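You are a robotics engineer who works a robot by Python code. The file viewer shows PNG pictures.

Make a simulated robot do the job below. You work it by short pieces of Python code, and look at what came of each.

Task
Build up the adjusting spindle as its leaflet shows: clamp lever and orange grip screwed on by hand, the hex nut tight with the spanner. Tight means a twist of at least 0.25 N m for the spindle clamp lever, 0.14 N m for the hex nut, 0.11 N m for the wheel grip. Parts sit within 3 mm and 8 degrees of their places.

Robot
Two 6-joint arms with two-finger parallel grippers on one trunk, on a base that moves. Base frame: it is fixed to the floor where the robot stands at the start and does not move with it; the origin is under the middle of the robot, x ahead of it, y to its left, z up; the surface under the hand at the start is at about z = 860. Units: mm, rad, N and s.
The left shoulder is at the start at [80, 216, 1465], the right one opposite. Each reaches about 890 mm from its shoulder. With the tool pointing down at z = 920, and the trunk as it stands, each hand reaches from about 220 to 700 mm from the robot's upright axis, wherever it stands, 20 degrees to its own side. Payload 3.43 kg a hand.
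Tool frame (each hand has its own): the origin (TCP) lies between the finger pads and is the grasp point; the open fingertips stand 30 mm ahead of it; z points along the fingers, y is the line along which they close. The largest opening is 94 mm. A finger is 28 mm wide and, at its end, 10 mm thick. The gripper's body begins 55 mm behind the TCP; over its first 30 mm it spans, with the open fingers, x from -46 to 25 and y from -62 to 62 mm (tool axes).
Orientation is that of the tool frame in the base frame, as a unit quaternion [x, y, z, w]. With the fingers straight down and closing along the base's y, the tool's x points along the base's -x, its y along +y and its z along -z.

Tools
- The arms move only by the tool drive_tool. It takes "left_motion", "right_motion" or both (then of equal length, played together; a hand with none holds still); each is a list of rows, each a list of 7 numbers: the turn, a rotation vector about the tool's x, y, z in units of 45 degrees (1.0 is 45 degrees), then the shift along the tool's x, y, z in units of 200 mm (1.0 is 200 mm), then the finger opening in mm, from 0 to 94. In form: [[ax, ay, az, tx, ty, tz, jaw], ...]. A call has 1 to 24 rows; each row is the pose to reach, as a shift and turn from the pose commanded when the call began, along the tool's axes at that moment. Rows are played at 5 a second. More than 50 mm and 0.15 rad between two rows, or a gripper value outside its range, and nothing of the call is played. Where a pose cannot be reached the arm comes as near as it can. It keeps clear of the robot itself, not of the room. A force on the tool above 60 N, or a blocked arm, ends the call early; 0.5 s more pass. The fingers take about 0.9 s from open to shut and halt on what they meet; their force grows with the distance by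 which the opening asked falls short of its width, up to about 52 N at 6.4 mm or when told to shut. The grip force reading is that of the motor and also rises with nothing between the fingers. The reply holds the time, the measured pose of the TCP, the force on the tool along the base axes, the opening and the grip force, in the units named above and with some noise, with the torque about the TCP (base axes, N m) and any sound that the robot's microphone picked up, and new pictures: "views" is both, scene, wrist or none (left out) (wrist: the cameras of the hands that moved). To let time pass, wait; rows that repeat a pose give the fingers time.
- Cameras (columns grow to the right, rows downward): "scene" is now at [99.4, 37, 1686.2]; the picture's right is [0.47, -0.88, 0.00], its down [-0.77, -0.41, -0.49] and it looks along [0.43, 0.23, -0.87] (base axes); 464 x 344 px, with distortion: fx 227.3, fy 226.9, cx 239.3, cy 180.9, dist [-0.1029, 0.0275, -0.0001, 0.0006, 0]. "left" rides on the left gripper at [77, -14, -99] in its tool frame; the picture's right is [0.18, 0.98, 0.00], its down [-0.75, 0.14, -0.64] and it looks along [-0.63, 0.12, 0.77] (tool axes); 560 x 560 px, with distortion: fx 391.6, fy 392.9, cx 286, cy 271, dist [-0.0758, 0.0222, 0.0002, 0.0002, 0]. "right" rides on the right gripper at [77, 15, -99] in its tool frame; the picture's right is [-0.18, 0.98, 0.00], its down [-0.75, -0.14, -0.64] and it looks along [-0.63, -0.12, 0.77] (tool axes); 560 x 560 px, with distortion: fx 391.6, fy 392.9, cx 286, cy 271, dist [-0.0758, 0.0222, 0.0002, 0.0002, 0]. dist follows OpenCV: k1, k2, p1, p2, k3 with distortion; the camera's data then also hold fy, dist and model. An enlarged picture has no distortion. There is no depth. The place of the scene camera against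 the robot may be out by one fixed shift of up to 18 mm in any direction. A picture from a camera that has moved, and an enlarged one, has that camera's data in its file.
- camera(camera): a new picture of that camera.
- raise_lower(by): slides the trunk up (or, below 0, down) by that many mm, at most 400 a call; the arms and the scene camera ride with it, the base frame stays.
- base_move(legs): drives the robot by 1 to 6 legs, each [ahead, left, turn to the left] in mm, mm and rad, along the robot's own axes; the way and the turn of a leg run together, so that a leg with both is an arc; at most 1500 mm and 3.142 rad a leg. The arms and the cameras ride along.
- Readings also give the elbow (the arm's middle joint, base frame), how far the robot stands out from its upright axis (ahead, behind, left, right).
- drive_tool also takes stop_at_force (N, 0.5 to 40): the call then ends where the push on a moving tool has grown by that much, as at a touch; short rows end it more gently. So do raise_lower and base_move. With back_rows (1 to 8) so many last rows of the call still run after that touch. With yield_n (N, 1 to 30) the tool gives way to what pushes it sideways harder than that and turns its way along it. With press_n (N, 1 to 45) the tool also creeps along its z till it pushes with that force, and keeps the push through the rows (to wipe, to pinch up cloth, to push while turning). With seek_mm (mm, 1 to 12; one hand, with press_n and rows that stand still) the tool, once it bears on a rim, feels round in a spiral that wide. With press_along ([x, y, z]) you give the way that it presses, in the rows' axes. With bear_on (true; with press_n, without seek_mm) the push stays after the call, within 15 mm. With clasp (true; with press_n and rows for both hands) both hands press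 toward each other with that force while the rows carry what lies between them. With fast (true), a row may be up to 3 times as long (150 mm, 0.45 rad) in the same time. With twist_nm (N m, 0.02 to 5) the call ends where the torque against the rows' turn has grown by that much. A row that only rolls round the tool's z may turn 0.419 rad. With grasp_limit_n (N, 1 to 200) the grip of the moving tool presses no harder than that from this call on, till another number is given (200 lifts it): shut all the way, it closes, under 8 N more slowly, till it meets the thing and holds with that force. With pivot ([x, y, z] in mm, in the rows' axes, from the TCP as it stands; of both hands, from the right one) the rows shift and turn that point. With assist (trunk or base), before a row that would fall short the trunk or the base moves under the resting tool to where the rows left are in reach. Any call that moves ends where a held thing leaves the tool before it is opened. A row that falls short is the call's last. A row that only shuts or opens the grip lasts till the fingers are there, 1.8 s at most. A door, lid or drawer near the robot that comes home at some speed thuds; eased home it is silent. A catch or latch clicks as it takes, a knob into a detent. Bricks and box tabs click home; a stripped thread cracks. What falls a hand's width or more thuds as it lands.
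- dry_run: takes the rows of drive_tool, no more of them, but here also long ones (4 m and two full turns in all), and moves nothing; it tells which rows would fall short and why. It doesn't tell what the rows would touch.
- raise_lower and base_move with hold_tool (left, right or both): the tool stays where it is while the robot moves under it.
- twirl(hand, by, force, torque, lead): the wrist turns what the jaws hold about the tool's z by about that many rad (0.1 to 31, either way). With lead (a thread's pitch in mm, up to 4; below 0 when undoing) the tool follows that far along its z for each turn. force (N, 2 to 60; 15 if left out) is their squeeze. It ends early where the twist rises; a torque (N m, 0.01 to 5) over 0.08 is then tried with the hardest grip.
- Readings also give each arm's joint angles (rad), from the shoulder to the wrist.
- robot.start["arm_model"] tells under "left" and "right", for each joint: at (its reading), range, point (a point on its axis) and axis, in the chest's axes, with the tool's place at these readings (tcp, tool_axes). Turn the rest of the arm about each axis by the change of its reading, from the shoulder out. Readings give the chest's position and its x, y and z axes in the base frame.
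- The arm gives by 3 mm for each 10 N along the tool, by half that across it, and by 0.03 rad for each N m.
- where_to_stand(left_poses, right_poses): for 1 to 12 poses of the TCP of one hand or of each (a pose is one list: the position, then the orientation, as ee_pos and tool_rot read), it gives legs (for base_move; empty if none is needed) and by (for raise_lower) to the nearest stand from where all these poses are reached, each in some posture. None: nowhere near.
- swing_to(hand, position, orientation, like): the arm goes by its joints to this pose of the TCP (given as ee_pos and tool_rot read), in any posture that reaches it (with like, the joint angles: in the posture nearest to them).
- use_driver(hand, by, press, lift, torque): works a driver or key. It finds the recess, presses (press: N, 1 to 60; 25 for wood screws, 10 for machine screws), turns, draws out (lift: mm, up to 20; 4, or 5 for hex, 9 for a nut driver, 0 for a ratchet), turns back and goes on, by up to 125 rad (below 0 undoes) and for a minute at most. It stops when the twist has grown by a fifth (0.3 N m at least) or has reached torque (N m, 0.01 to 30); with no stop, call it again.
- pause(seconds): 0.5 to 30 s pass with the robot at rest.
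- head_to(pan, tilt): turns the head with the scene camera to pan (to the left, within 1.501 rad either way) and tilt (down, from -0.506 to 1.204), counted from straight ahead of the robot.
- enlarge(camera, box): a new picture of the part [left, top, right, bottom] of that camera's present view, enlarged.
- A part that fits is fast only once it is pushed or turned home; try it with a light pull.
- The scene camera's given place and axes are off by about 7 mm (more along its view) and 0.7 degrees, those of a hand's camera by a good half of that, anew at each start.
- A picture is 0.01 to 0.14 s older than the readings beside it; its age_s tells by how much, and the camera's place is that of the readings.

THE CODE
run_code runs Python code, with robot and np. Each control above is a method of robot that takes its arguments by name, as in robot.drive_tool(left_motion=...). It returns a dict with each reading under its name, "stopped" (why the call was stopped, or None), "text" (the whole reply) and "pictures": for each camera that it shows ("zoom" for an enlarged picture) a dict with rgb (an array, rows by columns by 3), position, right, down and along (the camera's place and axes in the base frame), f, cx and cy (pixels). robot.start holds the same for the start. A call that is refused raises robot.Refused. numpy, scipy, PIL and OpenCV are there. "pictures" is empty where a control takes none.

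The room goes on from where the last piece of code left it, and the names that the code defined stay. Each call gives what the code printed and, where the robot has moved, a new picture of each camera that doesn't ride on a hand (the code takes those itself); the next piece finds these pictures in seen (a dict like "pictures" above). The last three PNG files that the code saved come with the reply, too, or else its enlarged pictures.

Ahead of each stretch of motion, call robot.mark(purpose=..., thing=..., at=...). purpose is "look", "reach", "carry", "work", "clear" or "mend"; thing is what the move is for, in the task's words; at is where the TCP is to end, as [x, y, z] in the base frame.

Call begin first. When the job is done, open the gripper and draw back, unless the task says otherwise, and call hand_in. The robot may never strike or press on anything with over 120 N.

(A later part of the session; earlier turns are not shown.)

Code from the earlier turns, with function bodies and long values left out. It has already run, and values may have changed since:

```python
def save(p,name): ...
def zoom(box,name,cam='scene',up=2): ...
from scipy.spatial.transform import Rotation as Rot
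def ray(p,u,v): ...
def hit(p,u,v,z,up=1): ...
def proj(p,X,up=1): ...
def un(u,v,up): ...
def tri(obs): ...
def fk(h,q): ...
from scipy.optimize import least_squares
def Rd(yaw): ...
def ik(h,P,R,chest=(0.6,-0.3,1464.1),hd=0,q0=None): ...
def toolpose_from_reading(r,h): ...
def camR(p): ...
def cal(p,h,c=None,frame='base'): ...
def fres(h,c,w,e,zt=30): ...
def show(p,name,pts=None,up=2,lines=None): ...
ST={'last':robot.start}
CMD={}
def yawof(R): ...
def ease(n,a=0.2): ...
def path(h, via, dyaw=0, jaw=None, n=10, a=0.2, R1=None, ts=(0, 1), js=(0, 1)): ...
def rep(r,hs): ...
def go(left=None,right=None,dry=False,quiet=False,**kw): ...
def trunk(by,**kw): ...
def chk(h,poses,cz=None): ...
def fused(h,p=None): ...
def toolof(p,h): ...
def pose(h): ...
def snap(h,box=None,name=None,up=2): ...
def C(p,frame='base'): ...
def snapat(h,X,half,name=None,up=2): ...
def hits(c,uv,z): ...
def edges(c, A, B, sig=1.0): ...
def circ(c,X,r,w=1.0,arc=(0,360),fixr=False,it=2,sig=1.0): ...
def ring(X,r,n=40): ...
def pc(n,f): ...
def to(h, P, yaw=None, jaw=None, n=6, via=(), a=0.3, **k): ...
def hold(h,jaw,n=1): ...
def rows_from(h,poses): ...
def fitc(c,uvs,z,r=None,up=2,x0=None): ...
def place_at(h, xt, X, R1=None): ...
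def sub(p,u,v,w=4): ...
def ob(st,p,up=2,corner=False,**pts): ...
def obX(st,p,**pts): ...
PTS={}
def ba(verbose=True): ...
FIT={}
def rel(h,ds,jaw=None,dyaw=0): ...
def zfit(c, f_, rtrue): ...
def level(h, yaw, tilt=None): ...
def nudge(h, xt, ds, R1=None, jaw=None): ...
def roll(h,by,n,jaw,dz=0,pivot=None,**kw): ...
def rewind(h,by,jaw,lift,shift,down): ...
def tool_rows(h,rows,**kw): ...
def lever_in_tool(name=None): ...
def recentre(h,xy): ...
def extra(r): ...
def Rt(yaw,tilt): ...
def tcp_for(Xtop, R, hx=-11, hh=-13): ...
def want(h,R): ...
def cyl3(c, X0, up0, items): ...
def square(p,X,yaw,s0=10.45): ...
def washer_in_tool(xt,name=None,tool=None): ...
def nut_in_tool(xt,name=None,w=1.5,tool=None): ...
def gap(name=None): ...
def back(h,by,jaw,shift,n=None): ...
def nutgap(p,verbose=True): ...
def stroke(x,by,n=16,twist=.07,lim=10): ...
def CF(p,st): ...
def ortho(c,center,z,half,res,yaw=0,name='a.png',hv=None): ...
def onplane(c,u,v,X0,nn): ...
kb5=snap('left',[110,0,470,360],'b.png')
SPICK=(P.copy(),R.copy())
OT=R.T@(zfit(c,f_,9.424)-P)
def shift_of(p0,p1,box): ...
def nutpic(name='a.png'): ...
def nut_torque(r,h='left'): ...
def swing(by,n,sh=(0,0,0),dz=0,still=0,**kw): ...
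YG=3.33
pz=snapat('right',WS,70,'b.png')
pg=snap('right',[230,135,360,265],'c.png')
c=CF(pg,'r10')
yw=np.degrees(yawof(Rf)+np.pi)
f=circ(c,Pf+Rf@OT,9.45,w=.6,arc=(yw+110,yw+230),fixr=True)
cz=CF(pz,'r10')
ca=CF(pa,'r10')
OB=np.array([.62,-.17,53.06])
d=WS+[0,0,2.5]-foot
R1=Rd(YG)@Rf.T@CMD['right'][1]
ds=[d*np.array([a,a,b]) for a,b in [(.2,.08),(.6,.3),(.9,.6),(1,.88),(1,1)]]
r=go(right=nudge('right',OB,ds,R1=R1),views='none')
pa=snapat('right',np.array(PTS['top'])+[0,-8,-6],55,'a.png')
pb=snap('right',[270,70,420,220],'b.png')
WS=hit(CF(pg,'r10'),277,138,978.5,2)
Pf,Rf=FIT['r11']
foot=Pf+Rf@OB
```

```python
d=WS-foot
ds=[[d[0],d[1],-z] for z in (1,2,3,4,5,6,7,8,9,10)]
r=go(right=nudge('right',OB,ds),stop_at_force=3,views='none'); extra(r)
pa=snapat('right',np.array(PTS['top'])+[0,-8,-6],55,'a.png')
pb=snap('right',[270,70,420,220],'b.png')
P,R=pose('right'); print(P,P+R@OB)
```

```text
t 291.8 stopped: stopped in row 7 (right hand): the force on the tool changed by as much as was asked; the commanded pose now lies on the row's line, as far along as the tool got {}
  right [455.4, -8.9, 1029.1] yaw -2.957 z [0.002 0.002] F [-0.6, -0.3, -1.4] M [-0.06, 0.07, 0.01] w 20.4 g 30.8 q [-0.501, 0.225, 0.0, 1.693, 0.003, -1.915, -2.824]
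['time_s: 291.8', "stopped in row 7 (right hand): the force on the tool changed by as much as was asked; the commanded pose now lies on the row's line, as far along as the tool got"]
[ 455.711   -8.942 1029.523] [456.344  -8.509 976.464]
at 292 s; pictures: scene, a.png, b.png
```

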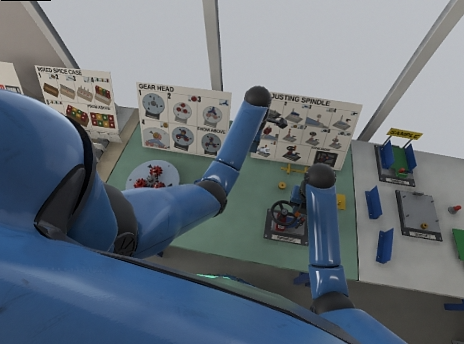

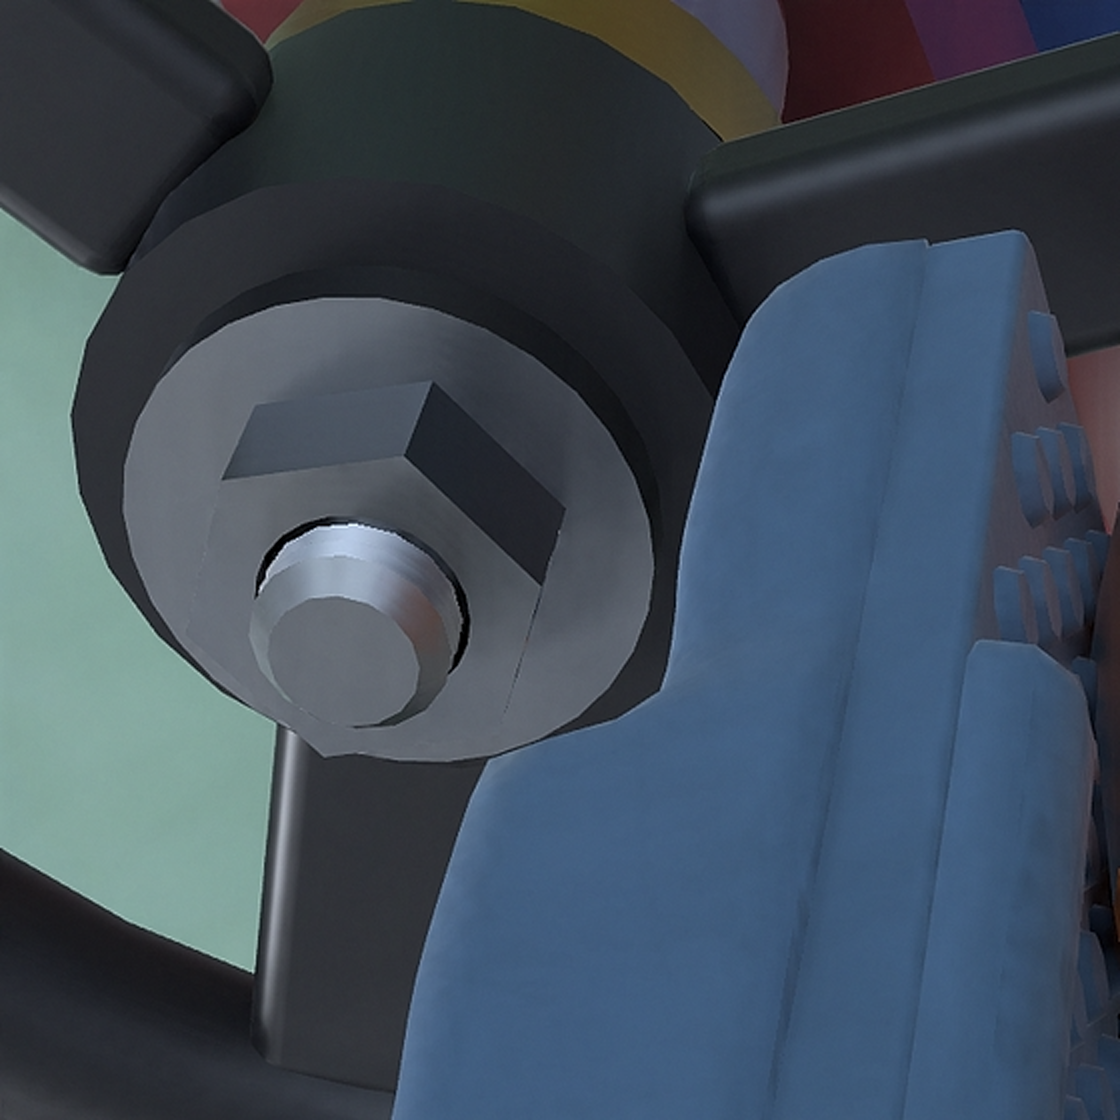

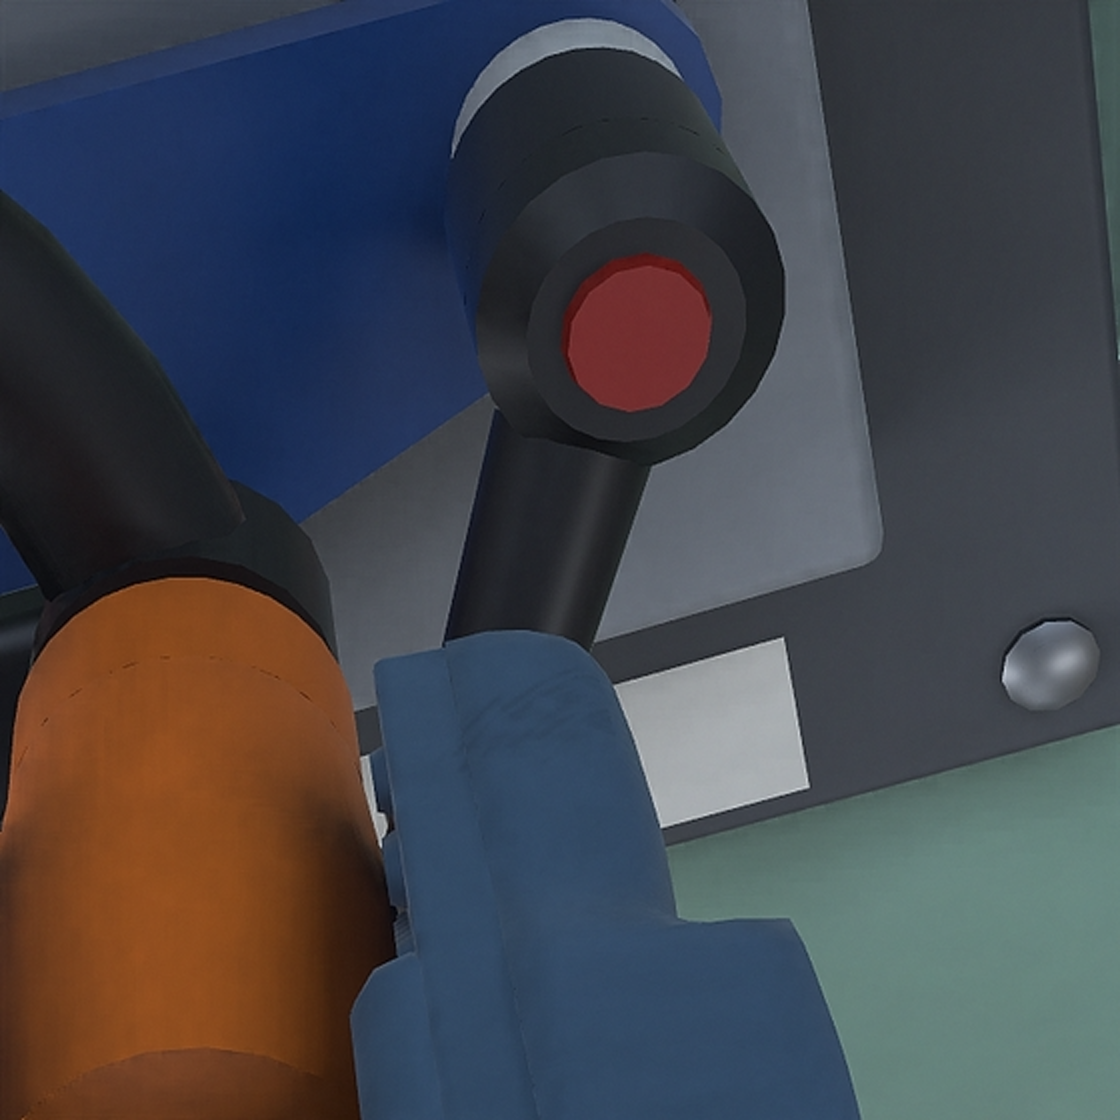

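```python
print([(k,v) for k,v in r.items() if 'allow' in k])
robot.mark(purpose='work',thing='orange wheel grip, screw on by hand',at=[float(WS[0]),float(WS[1]),1024.5])
P,R=pose('right'); sh=R.T@np.array([-.2,-.35,0])
def stroke(by,n,sh=(0,0,0),dz=0,pivot=None,pre=0,**kw):
    sh=np.array(sh,float); rows=[[0,0,0,0,0,0,0]]*pre+[[0,0,by*s,*(sh*min(1,(i+1)/2)+[0,0,dz*s]),0] for i,s in enumerate(ease(n,.1))]
    if pivot is not None: kw['pivot']=[float(x) for x in pivot]
    r=tool_rows('right',rows,views='none',**kw); extra(r); return r
r=stroke(5.65,16,sh=sh,dz=.8,pivot=[.62,-.05,0],press_n=3,twist_nm=.15)
P,R=pose('right'); print(P,P+R@OB)
pg2=snap('right',[230,135,360,265],'b.png'); p=snap('right',None,'a.png')
```

```text
[("right joints allow a turn about the tool's z of", [5.76, -0.175])]
t 296.0 stopped: None {}
  right [456.7, -8.8, 1028.2] yaw -2.321 z [-0.007  0.001] F [-0.8, 0.2, 2.2] M [0.0, 0.03, 0.03] w 20.4 g 30.7 q [-0.499, 0.229, 0.0, 1.684, 0.005, -1.915, 2.822]
['time_s: 296.0']
[ 456.611   -8.839 1029.027] [456.631  -8.192 975.967]
at 296 s; pictures: scene, b.png, a.png
```

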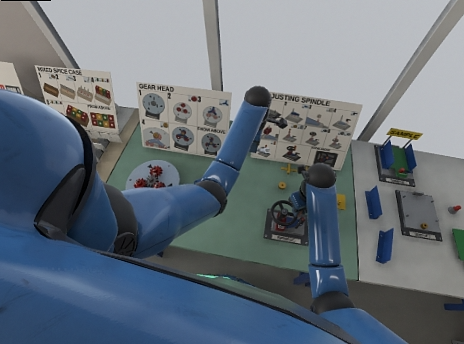

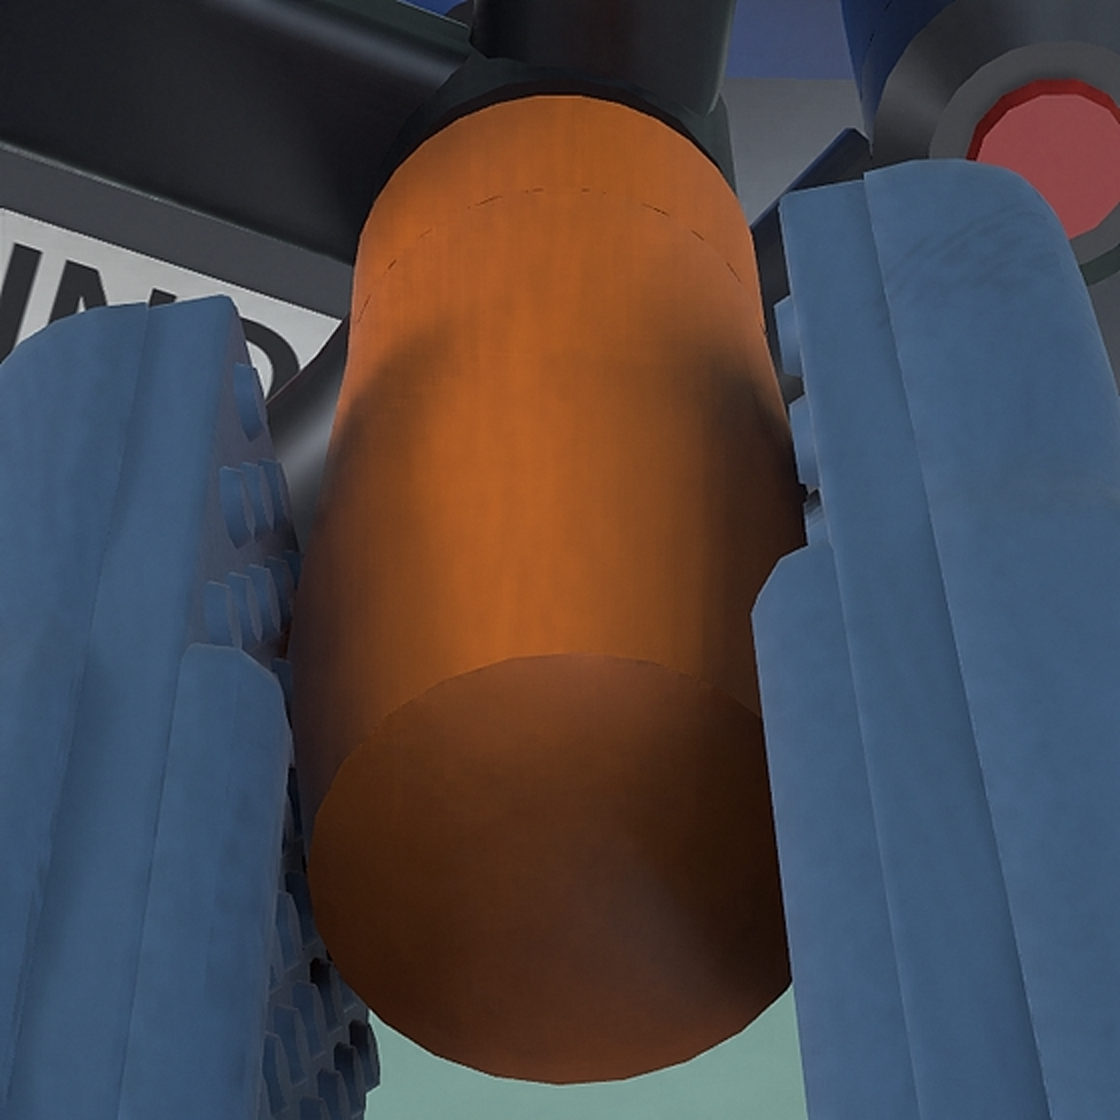

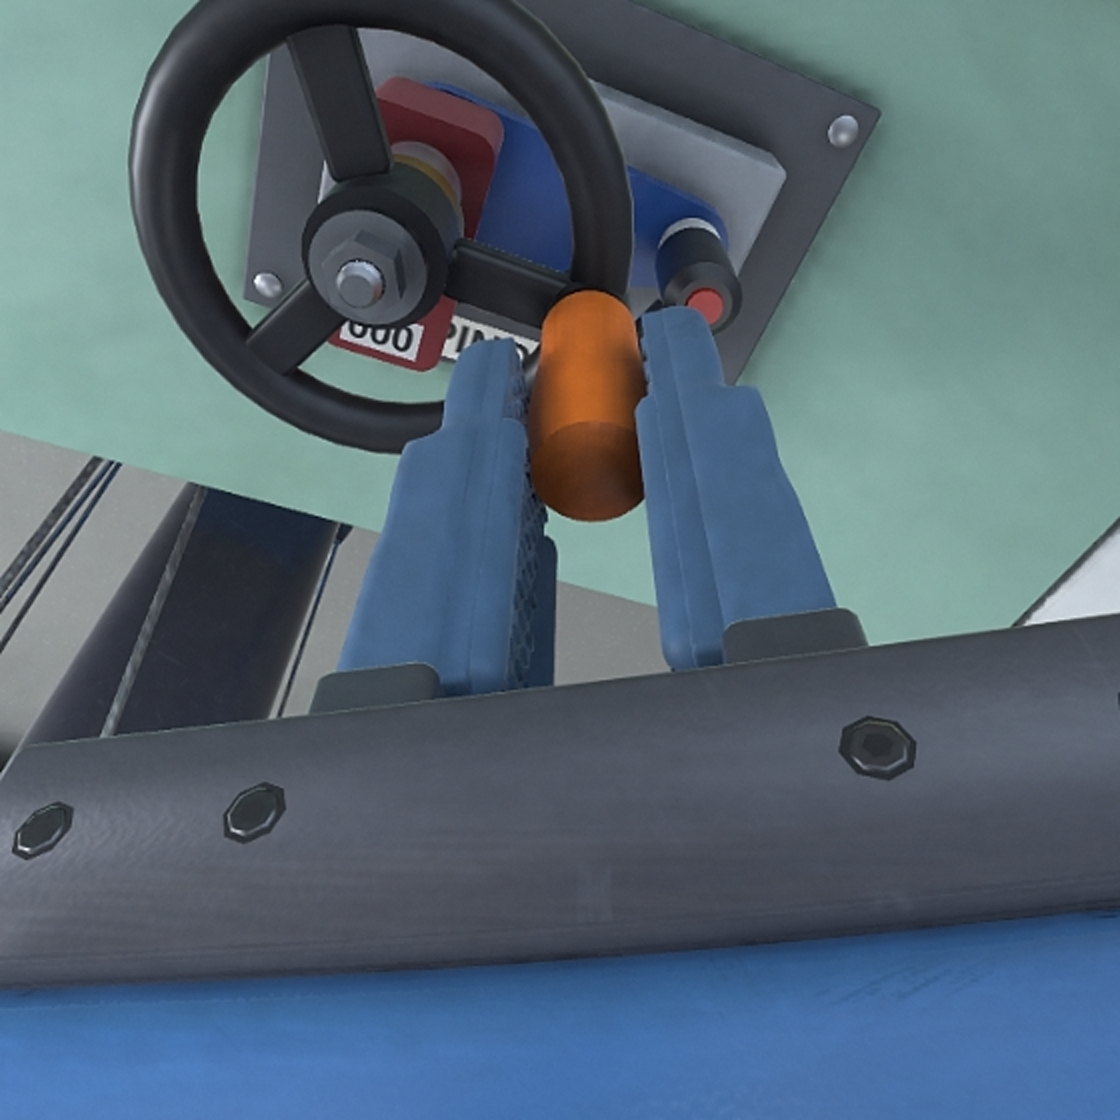

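```python
r=back('right',5.65,30,[.55,0,0]); extra(r)
P,R=pose('right'); print(P,R[:,2])
pg3=snap('right',[230,135,360,265],'a.png')
def gripfit(p,z0):
    P,R=p['tool']; c=C(p); yw=np.degrees(yawof(R)+np.pi)
    f=circ(c,P+R@np.array([.2,0,z0+48]),9.45,w=1.3,arc=(yw-70,yw+50),fixr=True,it=3); g=circ(c,P+R@np.array([.2,0,z0]),9.45,w=1.3,arc=(yw+110,yw+230),fixr=True,it=3)
    print('foot',R.T@(f['X']-P),f['n'],f['e'],'top',R.T@(g['X']-P),g['n'],g['e'])
gripfit(pg3,5.06)
```

```text
t 300.2 stopped: None {}
  right [455.8, -8.5, 1028.7] yaw -2.949 z [-0.002 -0.   ] F [0.1, 0.0, -0.3] M [-0.03, 0.01, -0.03] w 30.2 g 0.1 q [-0.501, 0.225, 0.0, 1.684, 0.002, -1.911, -2.831]
['time_s: 300.2']
[ 455.556   -8.663 1028.208] [-0.002  0.    -1.   ]
foot [ 0.144  0.004 53.06 ] 90 0.02 top [-0.244 -0.051  5.061] 89 0.029
at 300 s; pictures: scene, a.png
```

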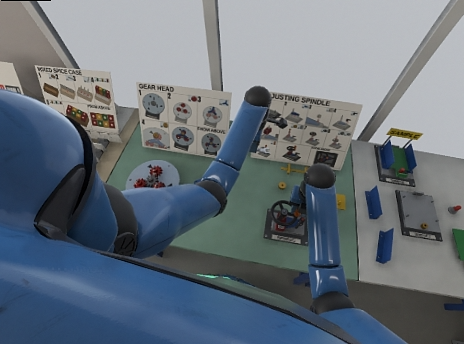

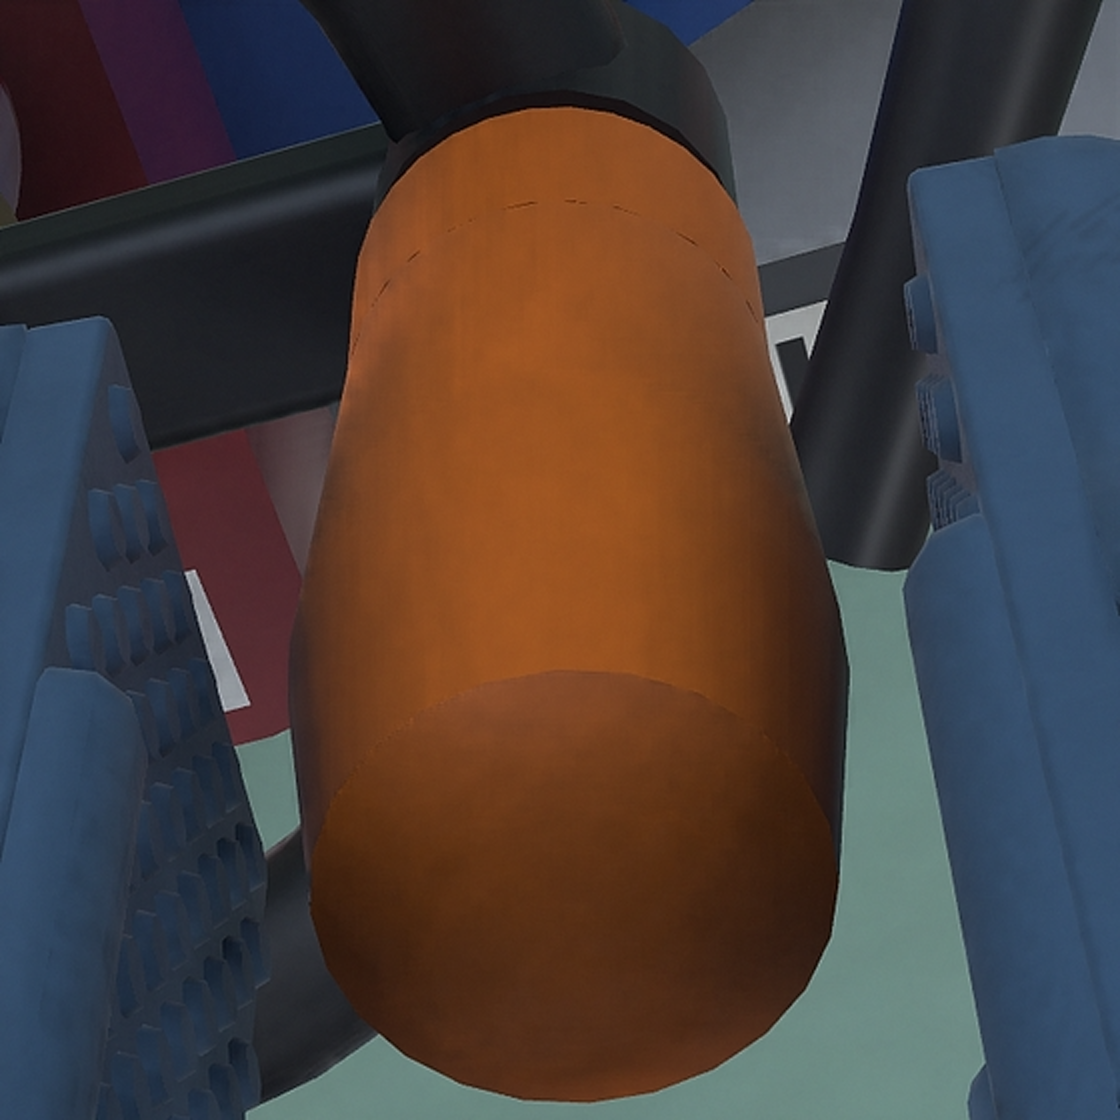

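```python
TURN=5.65
for k in range(2):
    q0=ST['last']['right_joint angles'][6]
    r=stroke(5.65,16,dz=.9,pre=2,twist_nm=.14,grasp_limit_n=50)
    TURN+=r['right_joint angles'][6]-q0; P,R=pose('right'); print('turns',TURN/2/np.pi,P)
    if r['stopped']: break
    r=back('right',5.65,30,recentre('right',[455.7,-8.7])*.6)
pg3=snap('right',[230,135,360,265],'a.png'); gripfit(pg3,5.06); print(pose('right'))
```

```text
t 305.1 stopped: None {}
  right [456.5, -8.6, 1026.6] yaw -2.316 z [-0.004  0.   ] F [-2.6, 0.1, 0.4] M [-0.03, 0.01, 0.03] w 20.0 g 52.5 q [-0.501, 0.227, 0.0, 1.679, 0.002, -1.909, 2.82]
['time_s: 305.1']
turns 1.7986100118815094 [ 456.582   -8.609 1026.876]
t 309.4 stopped: None {}
  right [456.9, -9.4, 1027.4] yaw -2.949 z [-0.004  0.004] F [0.2, -0.1, 0.2] M [0.02, 0.01, 0.01] w 30.0 g 0.0 q [-0.501, 0.229, 0.0, 1.679, 0.007, -1.911, -2.833]
t 313.8 stopped: None {}
  right [457.0, -8.9, 1025.7] yaw -2.318 z [-0.004  0.005] F [-2.3, -0.8, 0.3] M [-0.03, 0.0, 0.01] w 19.9 g 52.4 q [-0.499, 0.225, 0.0, 1.679, 0.005, -1.908, 2.819]
['time_s: 313.8']
turns 2.6981537502369015 [ 456.212   -9.419 1026.29 ]
t 318.3 stopped: None {}
  right [457.0, -8.1, 1027.4] yaw -2.947 z [-0.008 -0.001] F [-0.5, -0.3, 0.6] M [0.01, 0.02, -0.02] w 30.5 g 0.1 q [-0.503, 0.229, 0.0, 1.679, 0.003, -1.913, -2.833]
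foot [ 0.728  0.565 53.056] 90 0.024 top [0.514 0.486 5.057] 90 0.025
(array([ 456.452,   -7.901, 1027.951]), array([[ 0.981,  0.193, -0.007],
       [ 0.193, -0.981, -0.   ],
       [-0.007, -0.001, -1.   ]]))
at 318 s; pictures: scene, a.png
```

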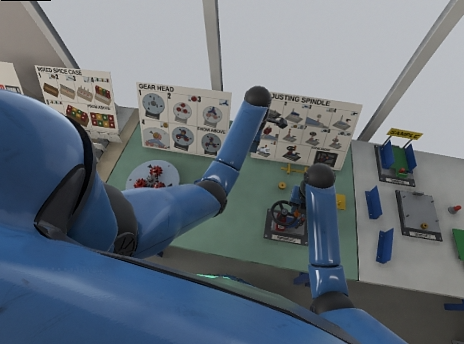

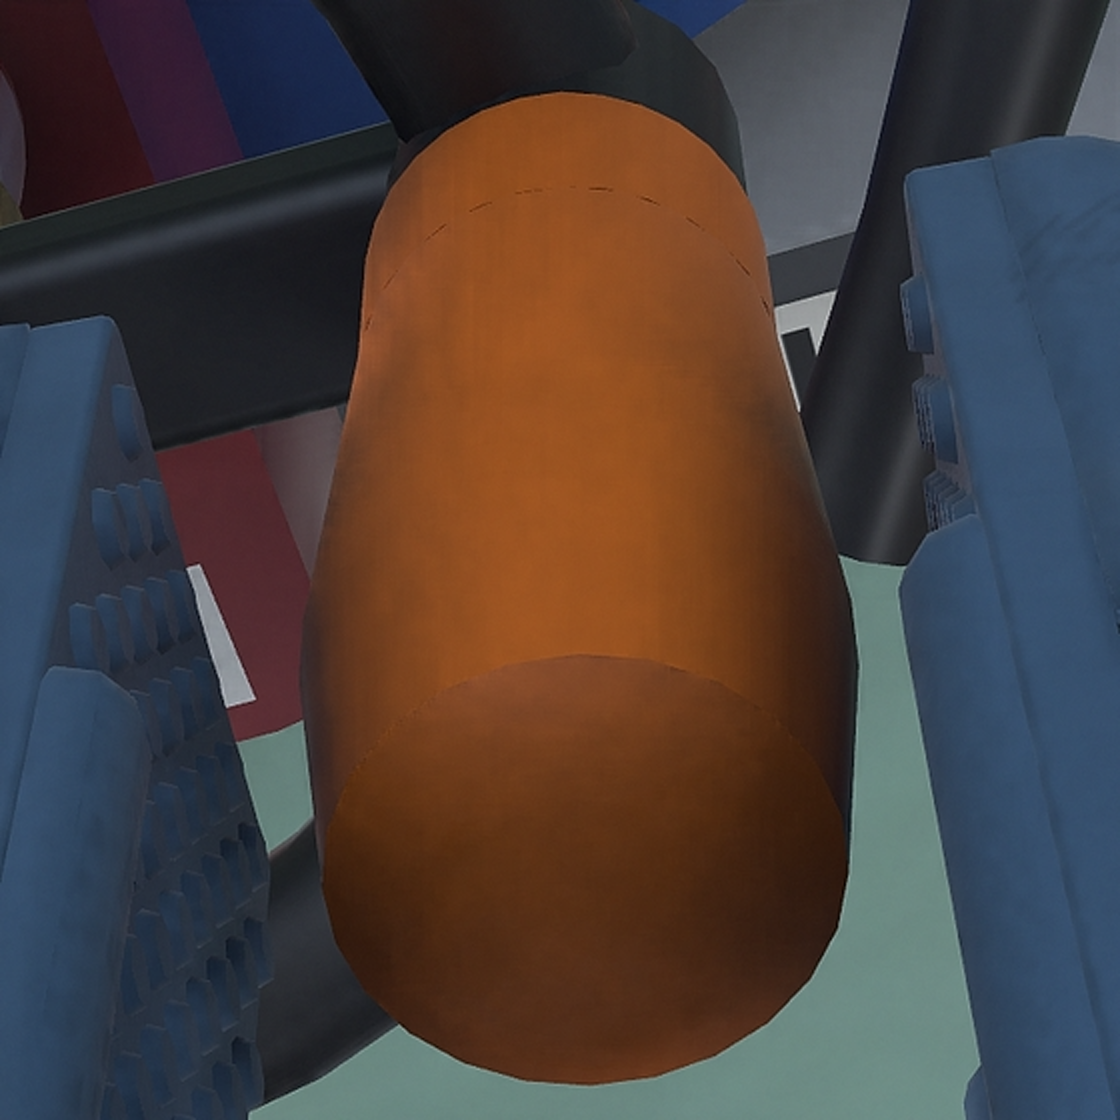

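```python
def stroke(by,n,sh=(0,0,0),dz=0,pre=1,still=0,**kw):
    sh=np.array(sh,float); rows=[[0,0,0,*sh,0]]*pre+[[0,0,by*s,*(sh+[0,0,dz*s]),0] for i,s in enumerate(ease(n,.1))]
    rows+=[rows[-1]]*still; global TURN; q0=ST['last']['right_joint angles'][6]
    r=tool_rows('right',rows,views='none',**kw); extra(r); TURN+=r['right_joint angles'][6]-q0; print('turns',TURN/2/np.pi,pose('right')[0]); return r
q0=ST['last']['right_joint angles'][6]
sh=np.array([0,.5,1.0]); rows=[[0,0,0,*sh,30],[0,0,0,*sh,0]]+[[0,0,5.65*s,*(sh+[0,0,.9*s]),0] for s in ease(17,.1)]
r=tool_rows('right',rows,views='none',twist_nm=.14,grasp_limit_n=38); extra(r); TURN+=r['right_joint angles'][6]-q0; print(TURN/2/np.pi,pose('right')[0])
if not r['stopped']:
    r=back('right',5.65,30,recentre('right',[455.9,-8.7])*.5)
pg4=snap('right',[230,135,360,265],'a.png'); gripfit(pg4,5.06); print(pose('right'))
```

```text
t 323.5 stopped: None {}
  right [456.1, -10.8, 1026.0] yaw -2.323 z [-0.002  0.004] F [0.4, 1.4, 0.6] M [0.02, 0.01, 0.0] w 20.3 g 30.3 q [-0.501, 0.222, 0.0, 1.681, 0.003, -1.902, 2.824]
['time_s: 323.5']
3.5984932633077538 [ 456.24    -9.155 1025.251]
t 328.2 stopped: None {}
  right [455.6, -10.8, 1026.2] yaw -2.953 z [-0.002  0.002] F [0.3, -0.6, -0.3] M [0.0, -0.02, 0.0] w 30.3 g 0.0 q [-0.501, 0.222, 0.0, 1.681, 0.002, -1.906, -2.827]
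foot [ 0.84  -0.136 53.058] 88 0.025 top [ 0.267 -0.235  5.06 ] 90 0.03
(array([ 455.655,   -9.614, 1025.26 ]), array([[ 0.982,  0.187, -0.003],
       [ 0.187, -0.982,  0.   ],
       [-0.003, -0.001, -1.   ]]))
at 328 s; pictures: scene, a.png
```

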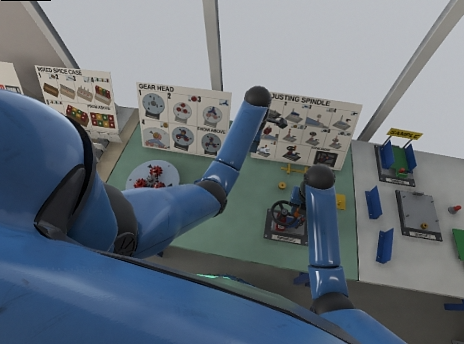

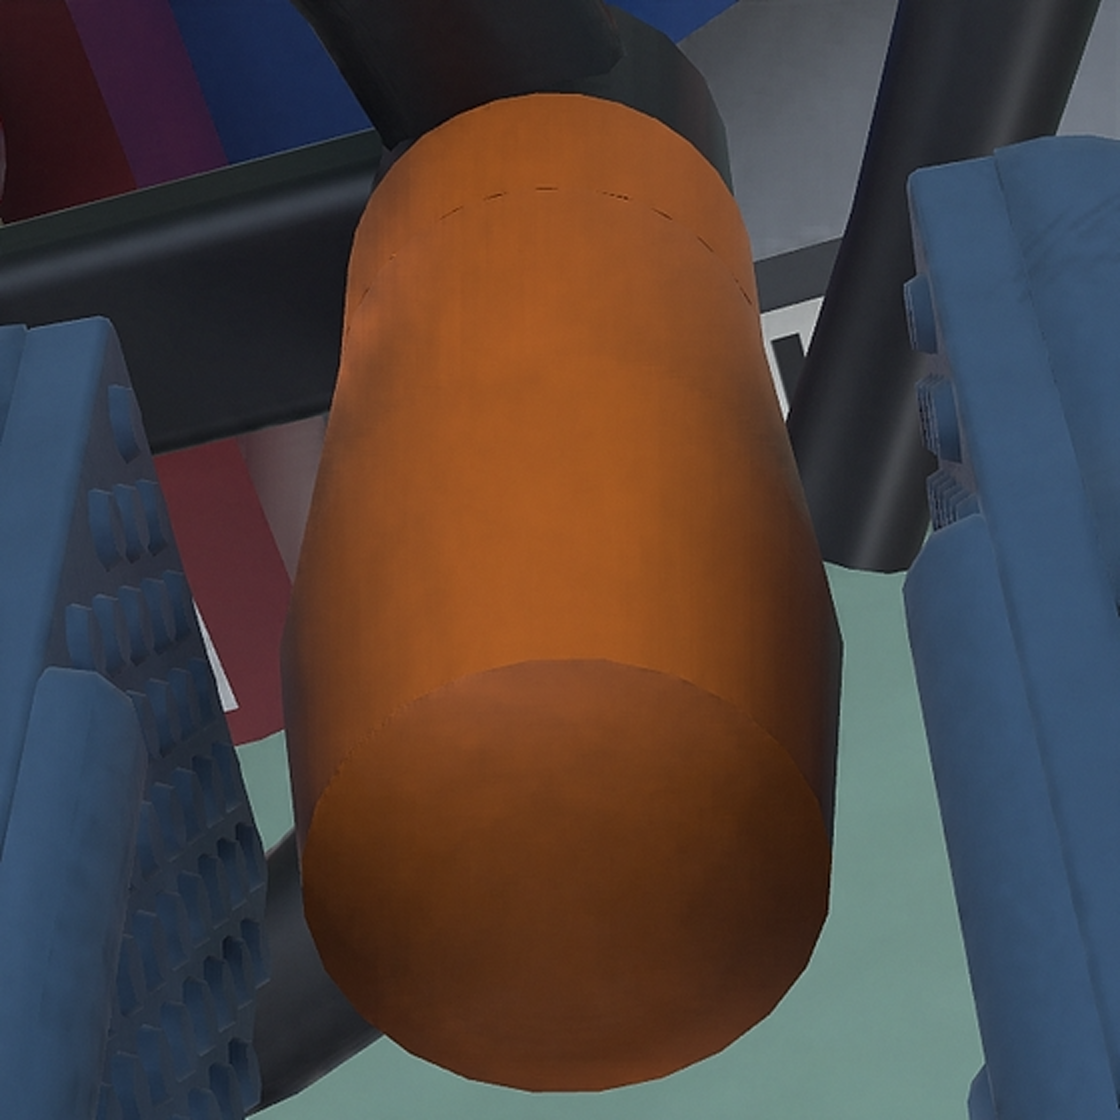

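```python
r=stroke(5.0,23,sh=(0,0,0),dz=.8,pre=1,twist_nm=.12)
pg5=snap('right',[230,135,360,265],'a.png'); gripfit(pg5,5.06); print(pose('right'))
```

```text
t 331.9 stopped: stopped in row 14 (right hand): the torque grew by the amount asked; the commanded pose is now the measured one {}
  right [456.7, -7.6, 1025.2] yaw 0.977 z [0.001 0.003] F [1.8, 1.9, 1.2] M [0.0, 0.0, -0.13] w 20.3 g 30.9 q [-0.503, 0.223, 0.0, 1.681, 0.002, -1.901, -0.473]
['time_s: 331.9', 'stopped in row 14 (right hand): the torque grew by the amount asked; the commanded pose is now the measured one']
turns 3.973143999346075 [ 456.335   -8.334 1025.156]
foot [ 1.523 -0.043 53.056] 90 0.018 top [ 1.369 -0.007  5.056] 88 0.026
(array([ 456.335,   -8.334, 1025.156]), array([[-0.56 , -0.829,  0.001],
       [-0.829,  0.56 ,  0.003],
       [-0.003,  0.001, -1.   ]]))
at 332 s; pictures: scene, a.png
```

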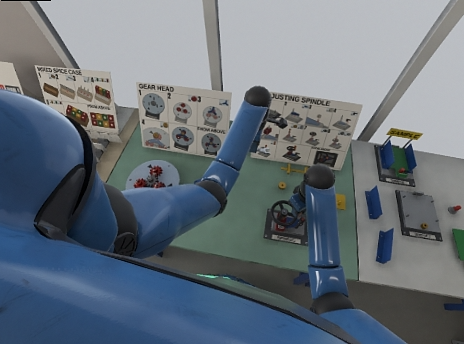

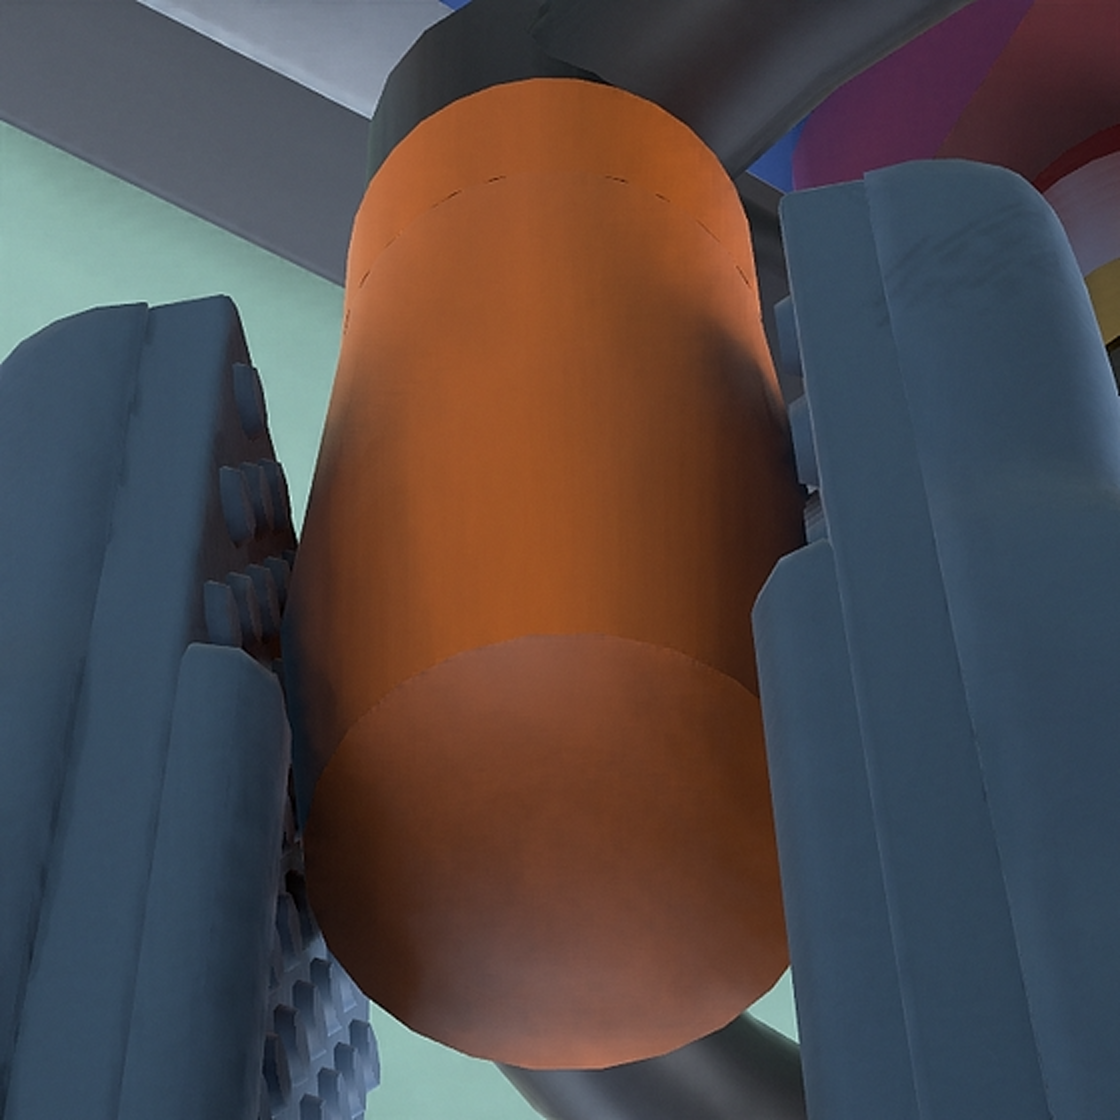

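```python
P,R=pose('right'); sh=R.T@np.array([.25,.25,0])
r=stroke(.2,3,sh=sh,pre=0,still=1)
pg6=snap('right',[230,135,360,265],'a.png'); gripfit(pg6,5.06)
```

```text
t 333.4 stopped: None {}
  right [456.9, -7.6, 1025.2] yaw 0.781 z [-0.001  0.002] F [-3.7, -1.6, 1.5] M [0.0, 0.01, 0.12] w 20.3 g 31.2 q [-0.503, 0.227, 0.0, 1.676, 0.002, -1.902, -0.278]
['time_s: 333.4']
turns 4.004179213248995 [ 456.397   -8.238 1024.837]
foot [ 1.517 -0.051 53.059] 90 0.018 top [1.384 0.009 5.059] 90 0.026
at 333 s; pictures: scene, a.png
```

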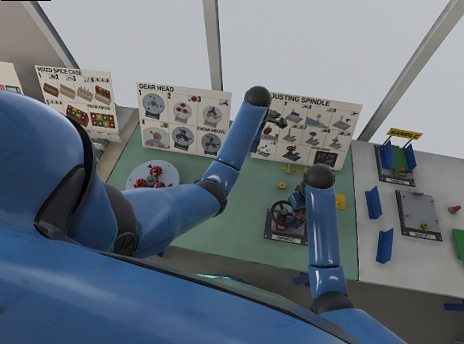

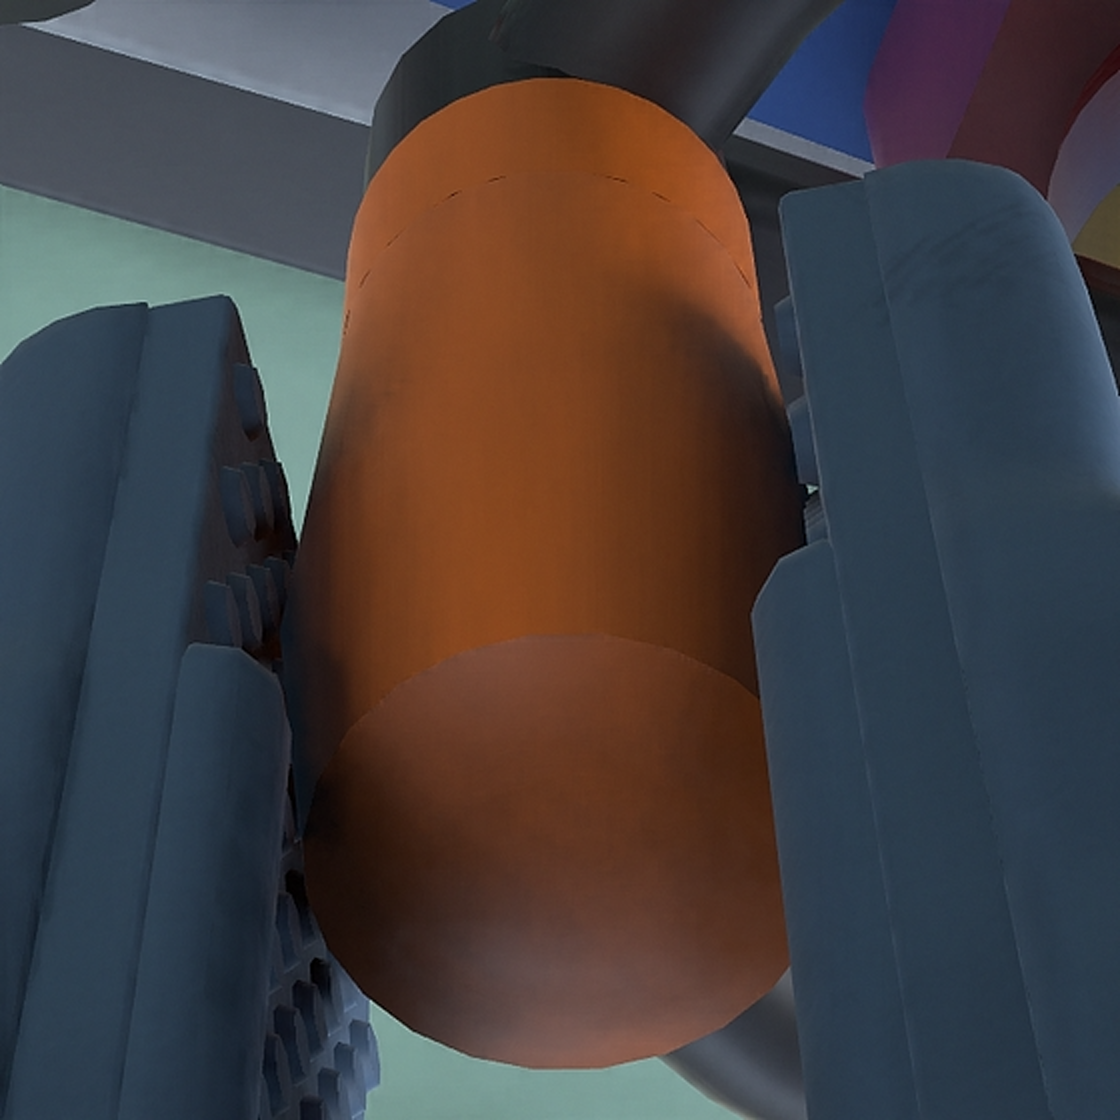

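```python
P,R=pose('right'); sh=R.T@np.array([-.25,-.25,0])
r=stroke(.15,3,sh=sh,pre=0,still=1)
pg7=snap('right',[230,135,360,265],'a.png'); gripfit(pg7,5.06)
```

```text
t 334.3 stopped: None {}
  right [456.6, -7.4, 1025.1] yaw 0.647 z [0. 0.] F [-2.5, -2.3, 2.5] M [-0.03, 0.04, 0.37] w 20.3 g 30.8 q [-0.504, 0.225, 0.0, 1.676, 0.0, -1.902, -0.141]
['time_s: 334.3']
turns 4.025983440452585 [ 455.816   -8.055 1025.296]
foot [ 1.255  0.595 53.061] 43 0.094 top [0.347 1.13  5.061] 41 0.112
at 334 s; pictures: scene, a.png
```

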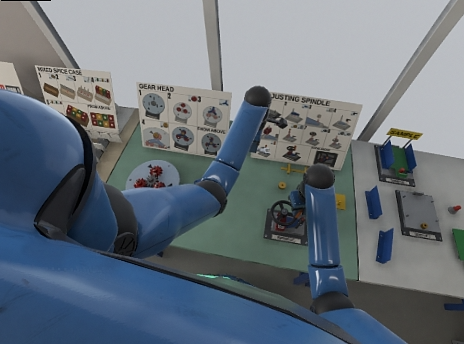

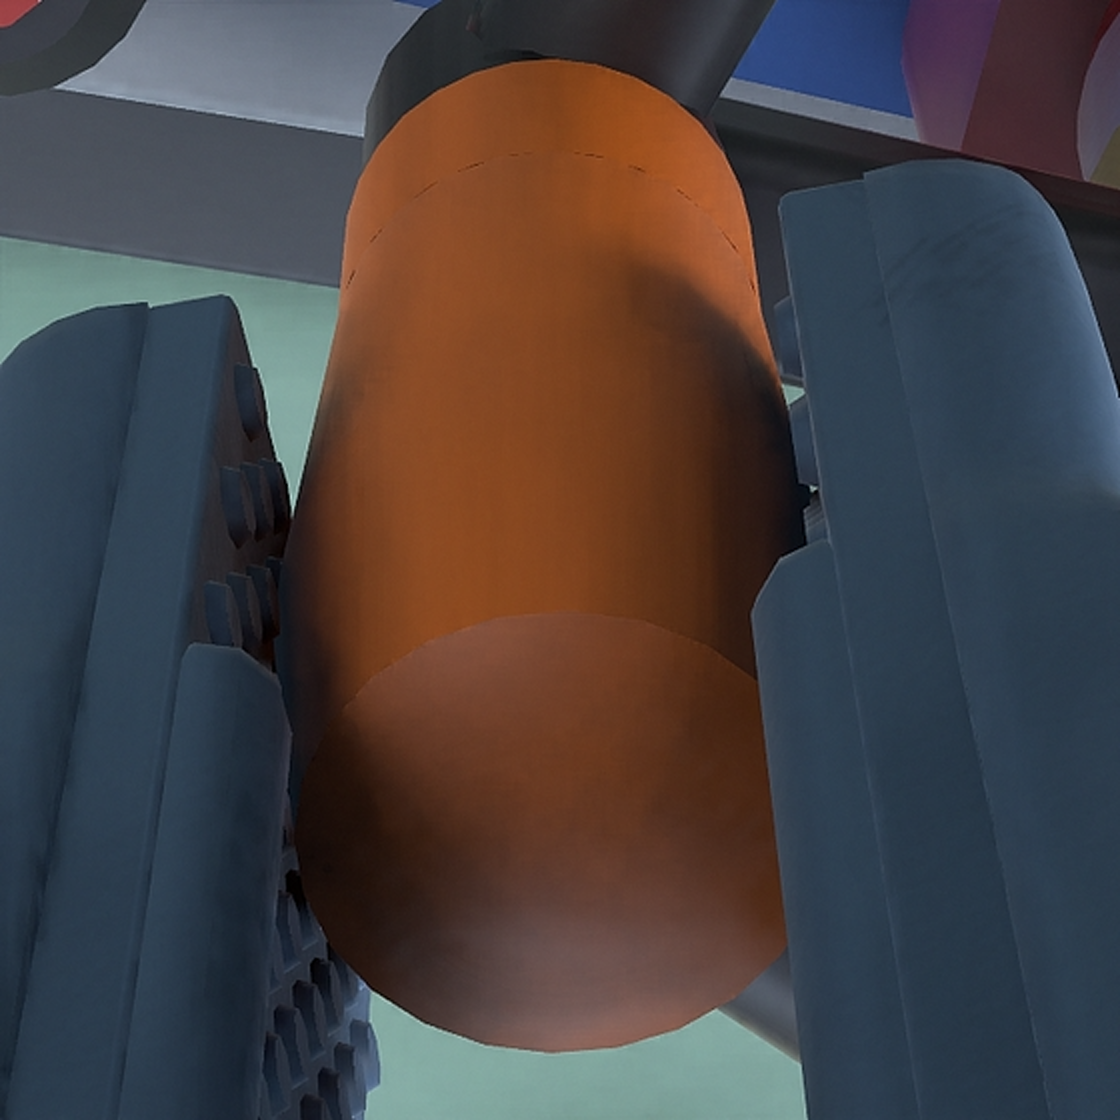

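```python
robot.mark(purpose='clear',thing='orange wheel grip',at=[600.,-300.,1290.])
r=go(right=hold('right',42),views='none'); extra(r)
pf=snap('right',None,'a.png'); pg8=snap('right',[230,125,360,255],'b.png')
ps=snapat('scene',np.array([450,10,950.]),40,'c.png')
print(pose('left'),CMD['left'],SPICK, r['chest position'], [ (k,v) for k,v in r.items() if 'stands' in k])
pk=snap('left',[110,0,470,360])
try: print(shift_of(kb5,pk,[250,70,400,260]))
except Exception as e: print(e)
RP=Rot.from_euler('y',-np.radians(45)).as_matrix()@Rd(0.2)
n=20
Rr=path('right',[[456,-7,1040],[461,-5,1055],[490,-18,1076],[600,-300,1290]],n=n,a=.35,R1=RP,ts=(.07,1))
L=path('left',[[660,130,1108],[712,19,1133]],n=n-5,a=.35,R1=Rd(1.816)); L=hold('left',0,5)+L
for p_ in Rr[:9]: print(p_[0],p_[1][:,2])
go(left=L,right=Rr,dry=True); chk('right',Rr,r['chest position'][2]); chk('left',L,r['chest position'][2])
```

```text
t 335.7 stopped: None {'left_mean force': [-0.03, -0.08, -0.98], 'right_mean force': [-0.9, -0.4, 0.61]}
  right [456.7, -7.5, 1024.7] yaw 0.628 z [0. 0.] F [0.6, -0.2, -1.0] M [0.04, 0.0, 0.04] w 42.3 g 0.0 q [-0.504, 0.223, 0.0, 1.679, 0.0, -1.901, -0.124]
['time_s: 335.7']
(array([ 589.072,  233.792, 1079.462]), array([[ 0.242, -0.97 ,  0.001],
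       [-0.97 , -0.242, -0.001],
       [ 0.002, -0.001, -1.   ]])) (array([ 590.,  232., 1080.]), array([[ 0.243, -0.97 , -0.001],
       [-0.97 , -0.243,  0.003],
       [-0.004,  0.   , -1.   ]])) (array([713.504,  17.408, 901.925]), array([[ 0.244, -0.97 ,  0.001],
       [-0.97 , -0.244, -0.002],
       [ 0.003, -0.001, -1.   ]])) [0.4, -0.3, 1506.0] [('stands out', [644.0, 332.0, 305.0, 310.0])]
(0, -1, 0.72)
[ 455.854   -7.672 1031.892] [-0.001  0.001 -1.   ]
[ 456.231   -6.709 1042.458] [-0.001  0.001 -1.   ]
[ 461.667   -5.033 1056.035] [ 0.002  0.001 -1.   ]
[ 476.597  -10.1   1067.036] [ 0.038  0.009 -0.999]
[ 492.806  -20.505 1079.254] [ 0.082  0.018 -0.996]
[ 505.887  -33.104 1094.71 ] [ 0.135  0.026 -0.991]
[ 519.373  -47.923 1111.28 ] [ 0.19   0.034 -0.981]
[ 532.232  -64.191 1127.914] [ 0.246  0.039 -0.969]
[ 544.342  -81.961 1144.618] [ 0.3    0.043 -0.953]
every row is in reach
right max err 0.0 min margin 0.021 q end [ 0.22   0.414  0.     2.149  0.159 -1.788 -0.323]
left max err 0.0 min margin 0.059 q end [-0.301  1.158  0.     0.349  0.    -1.508  2.117]
at 336 s; pictures: scene, a.png, b.png, c.png
```

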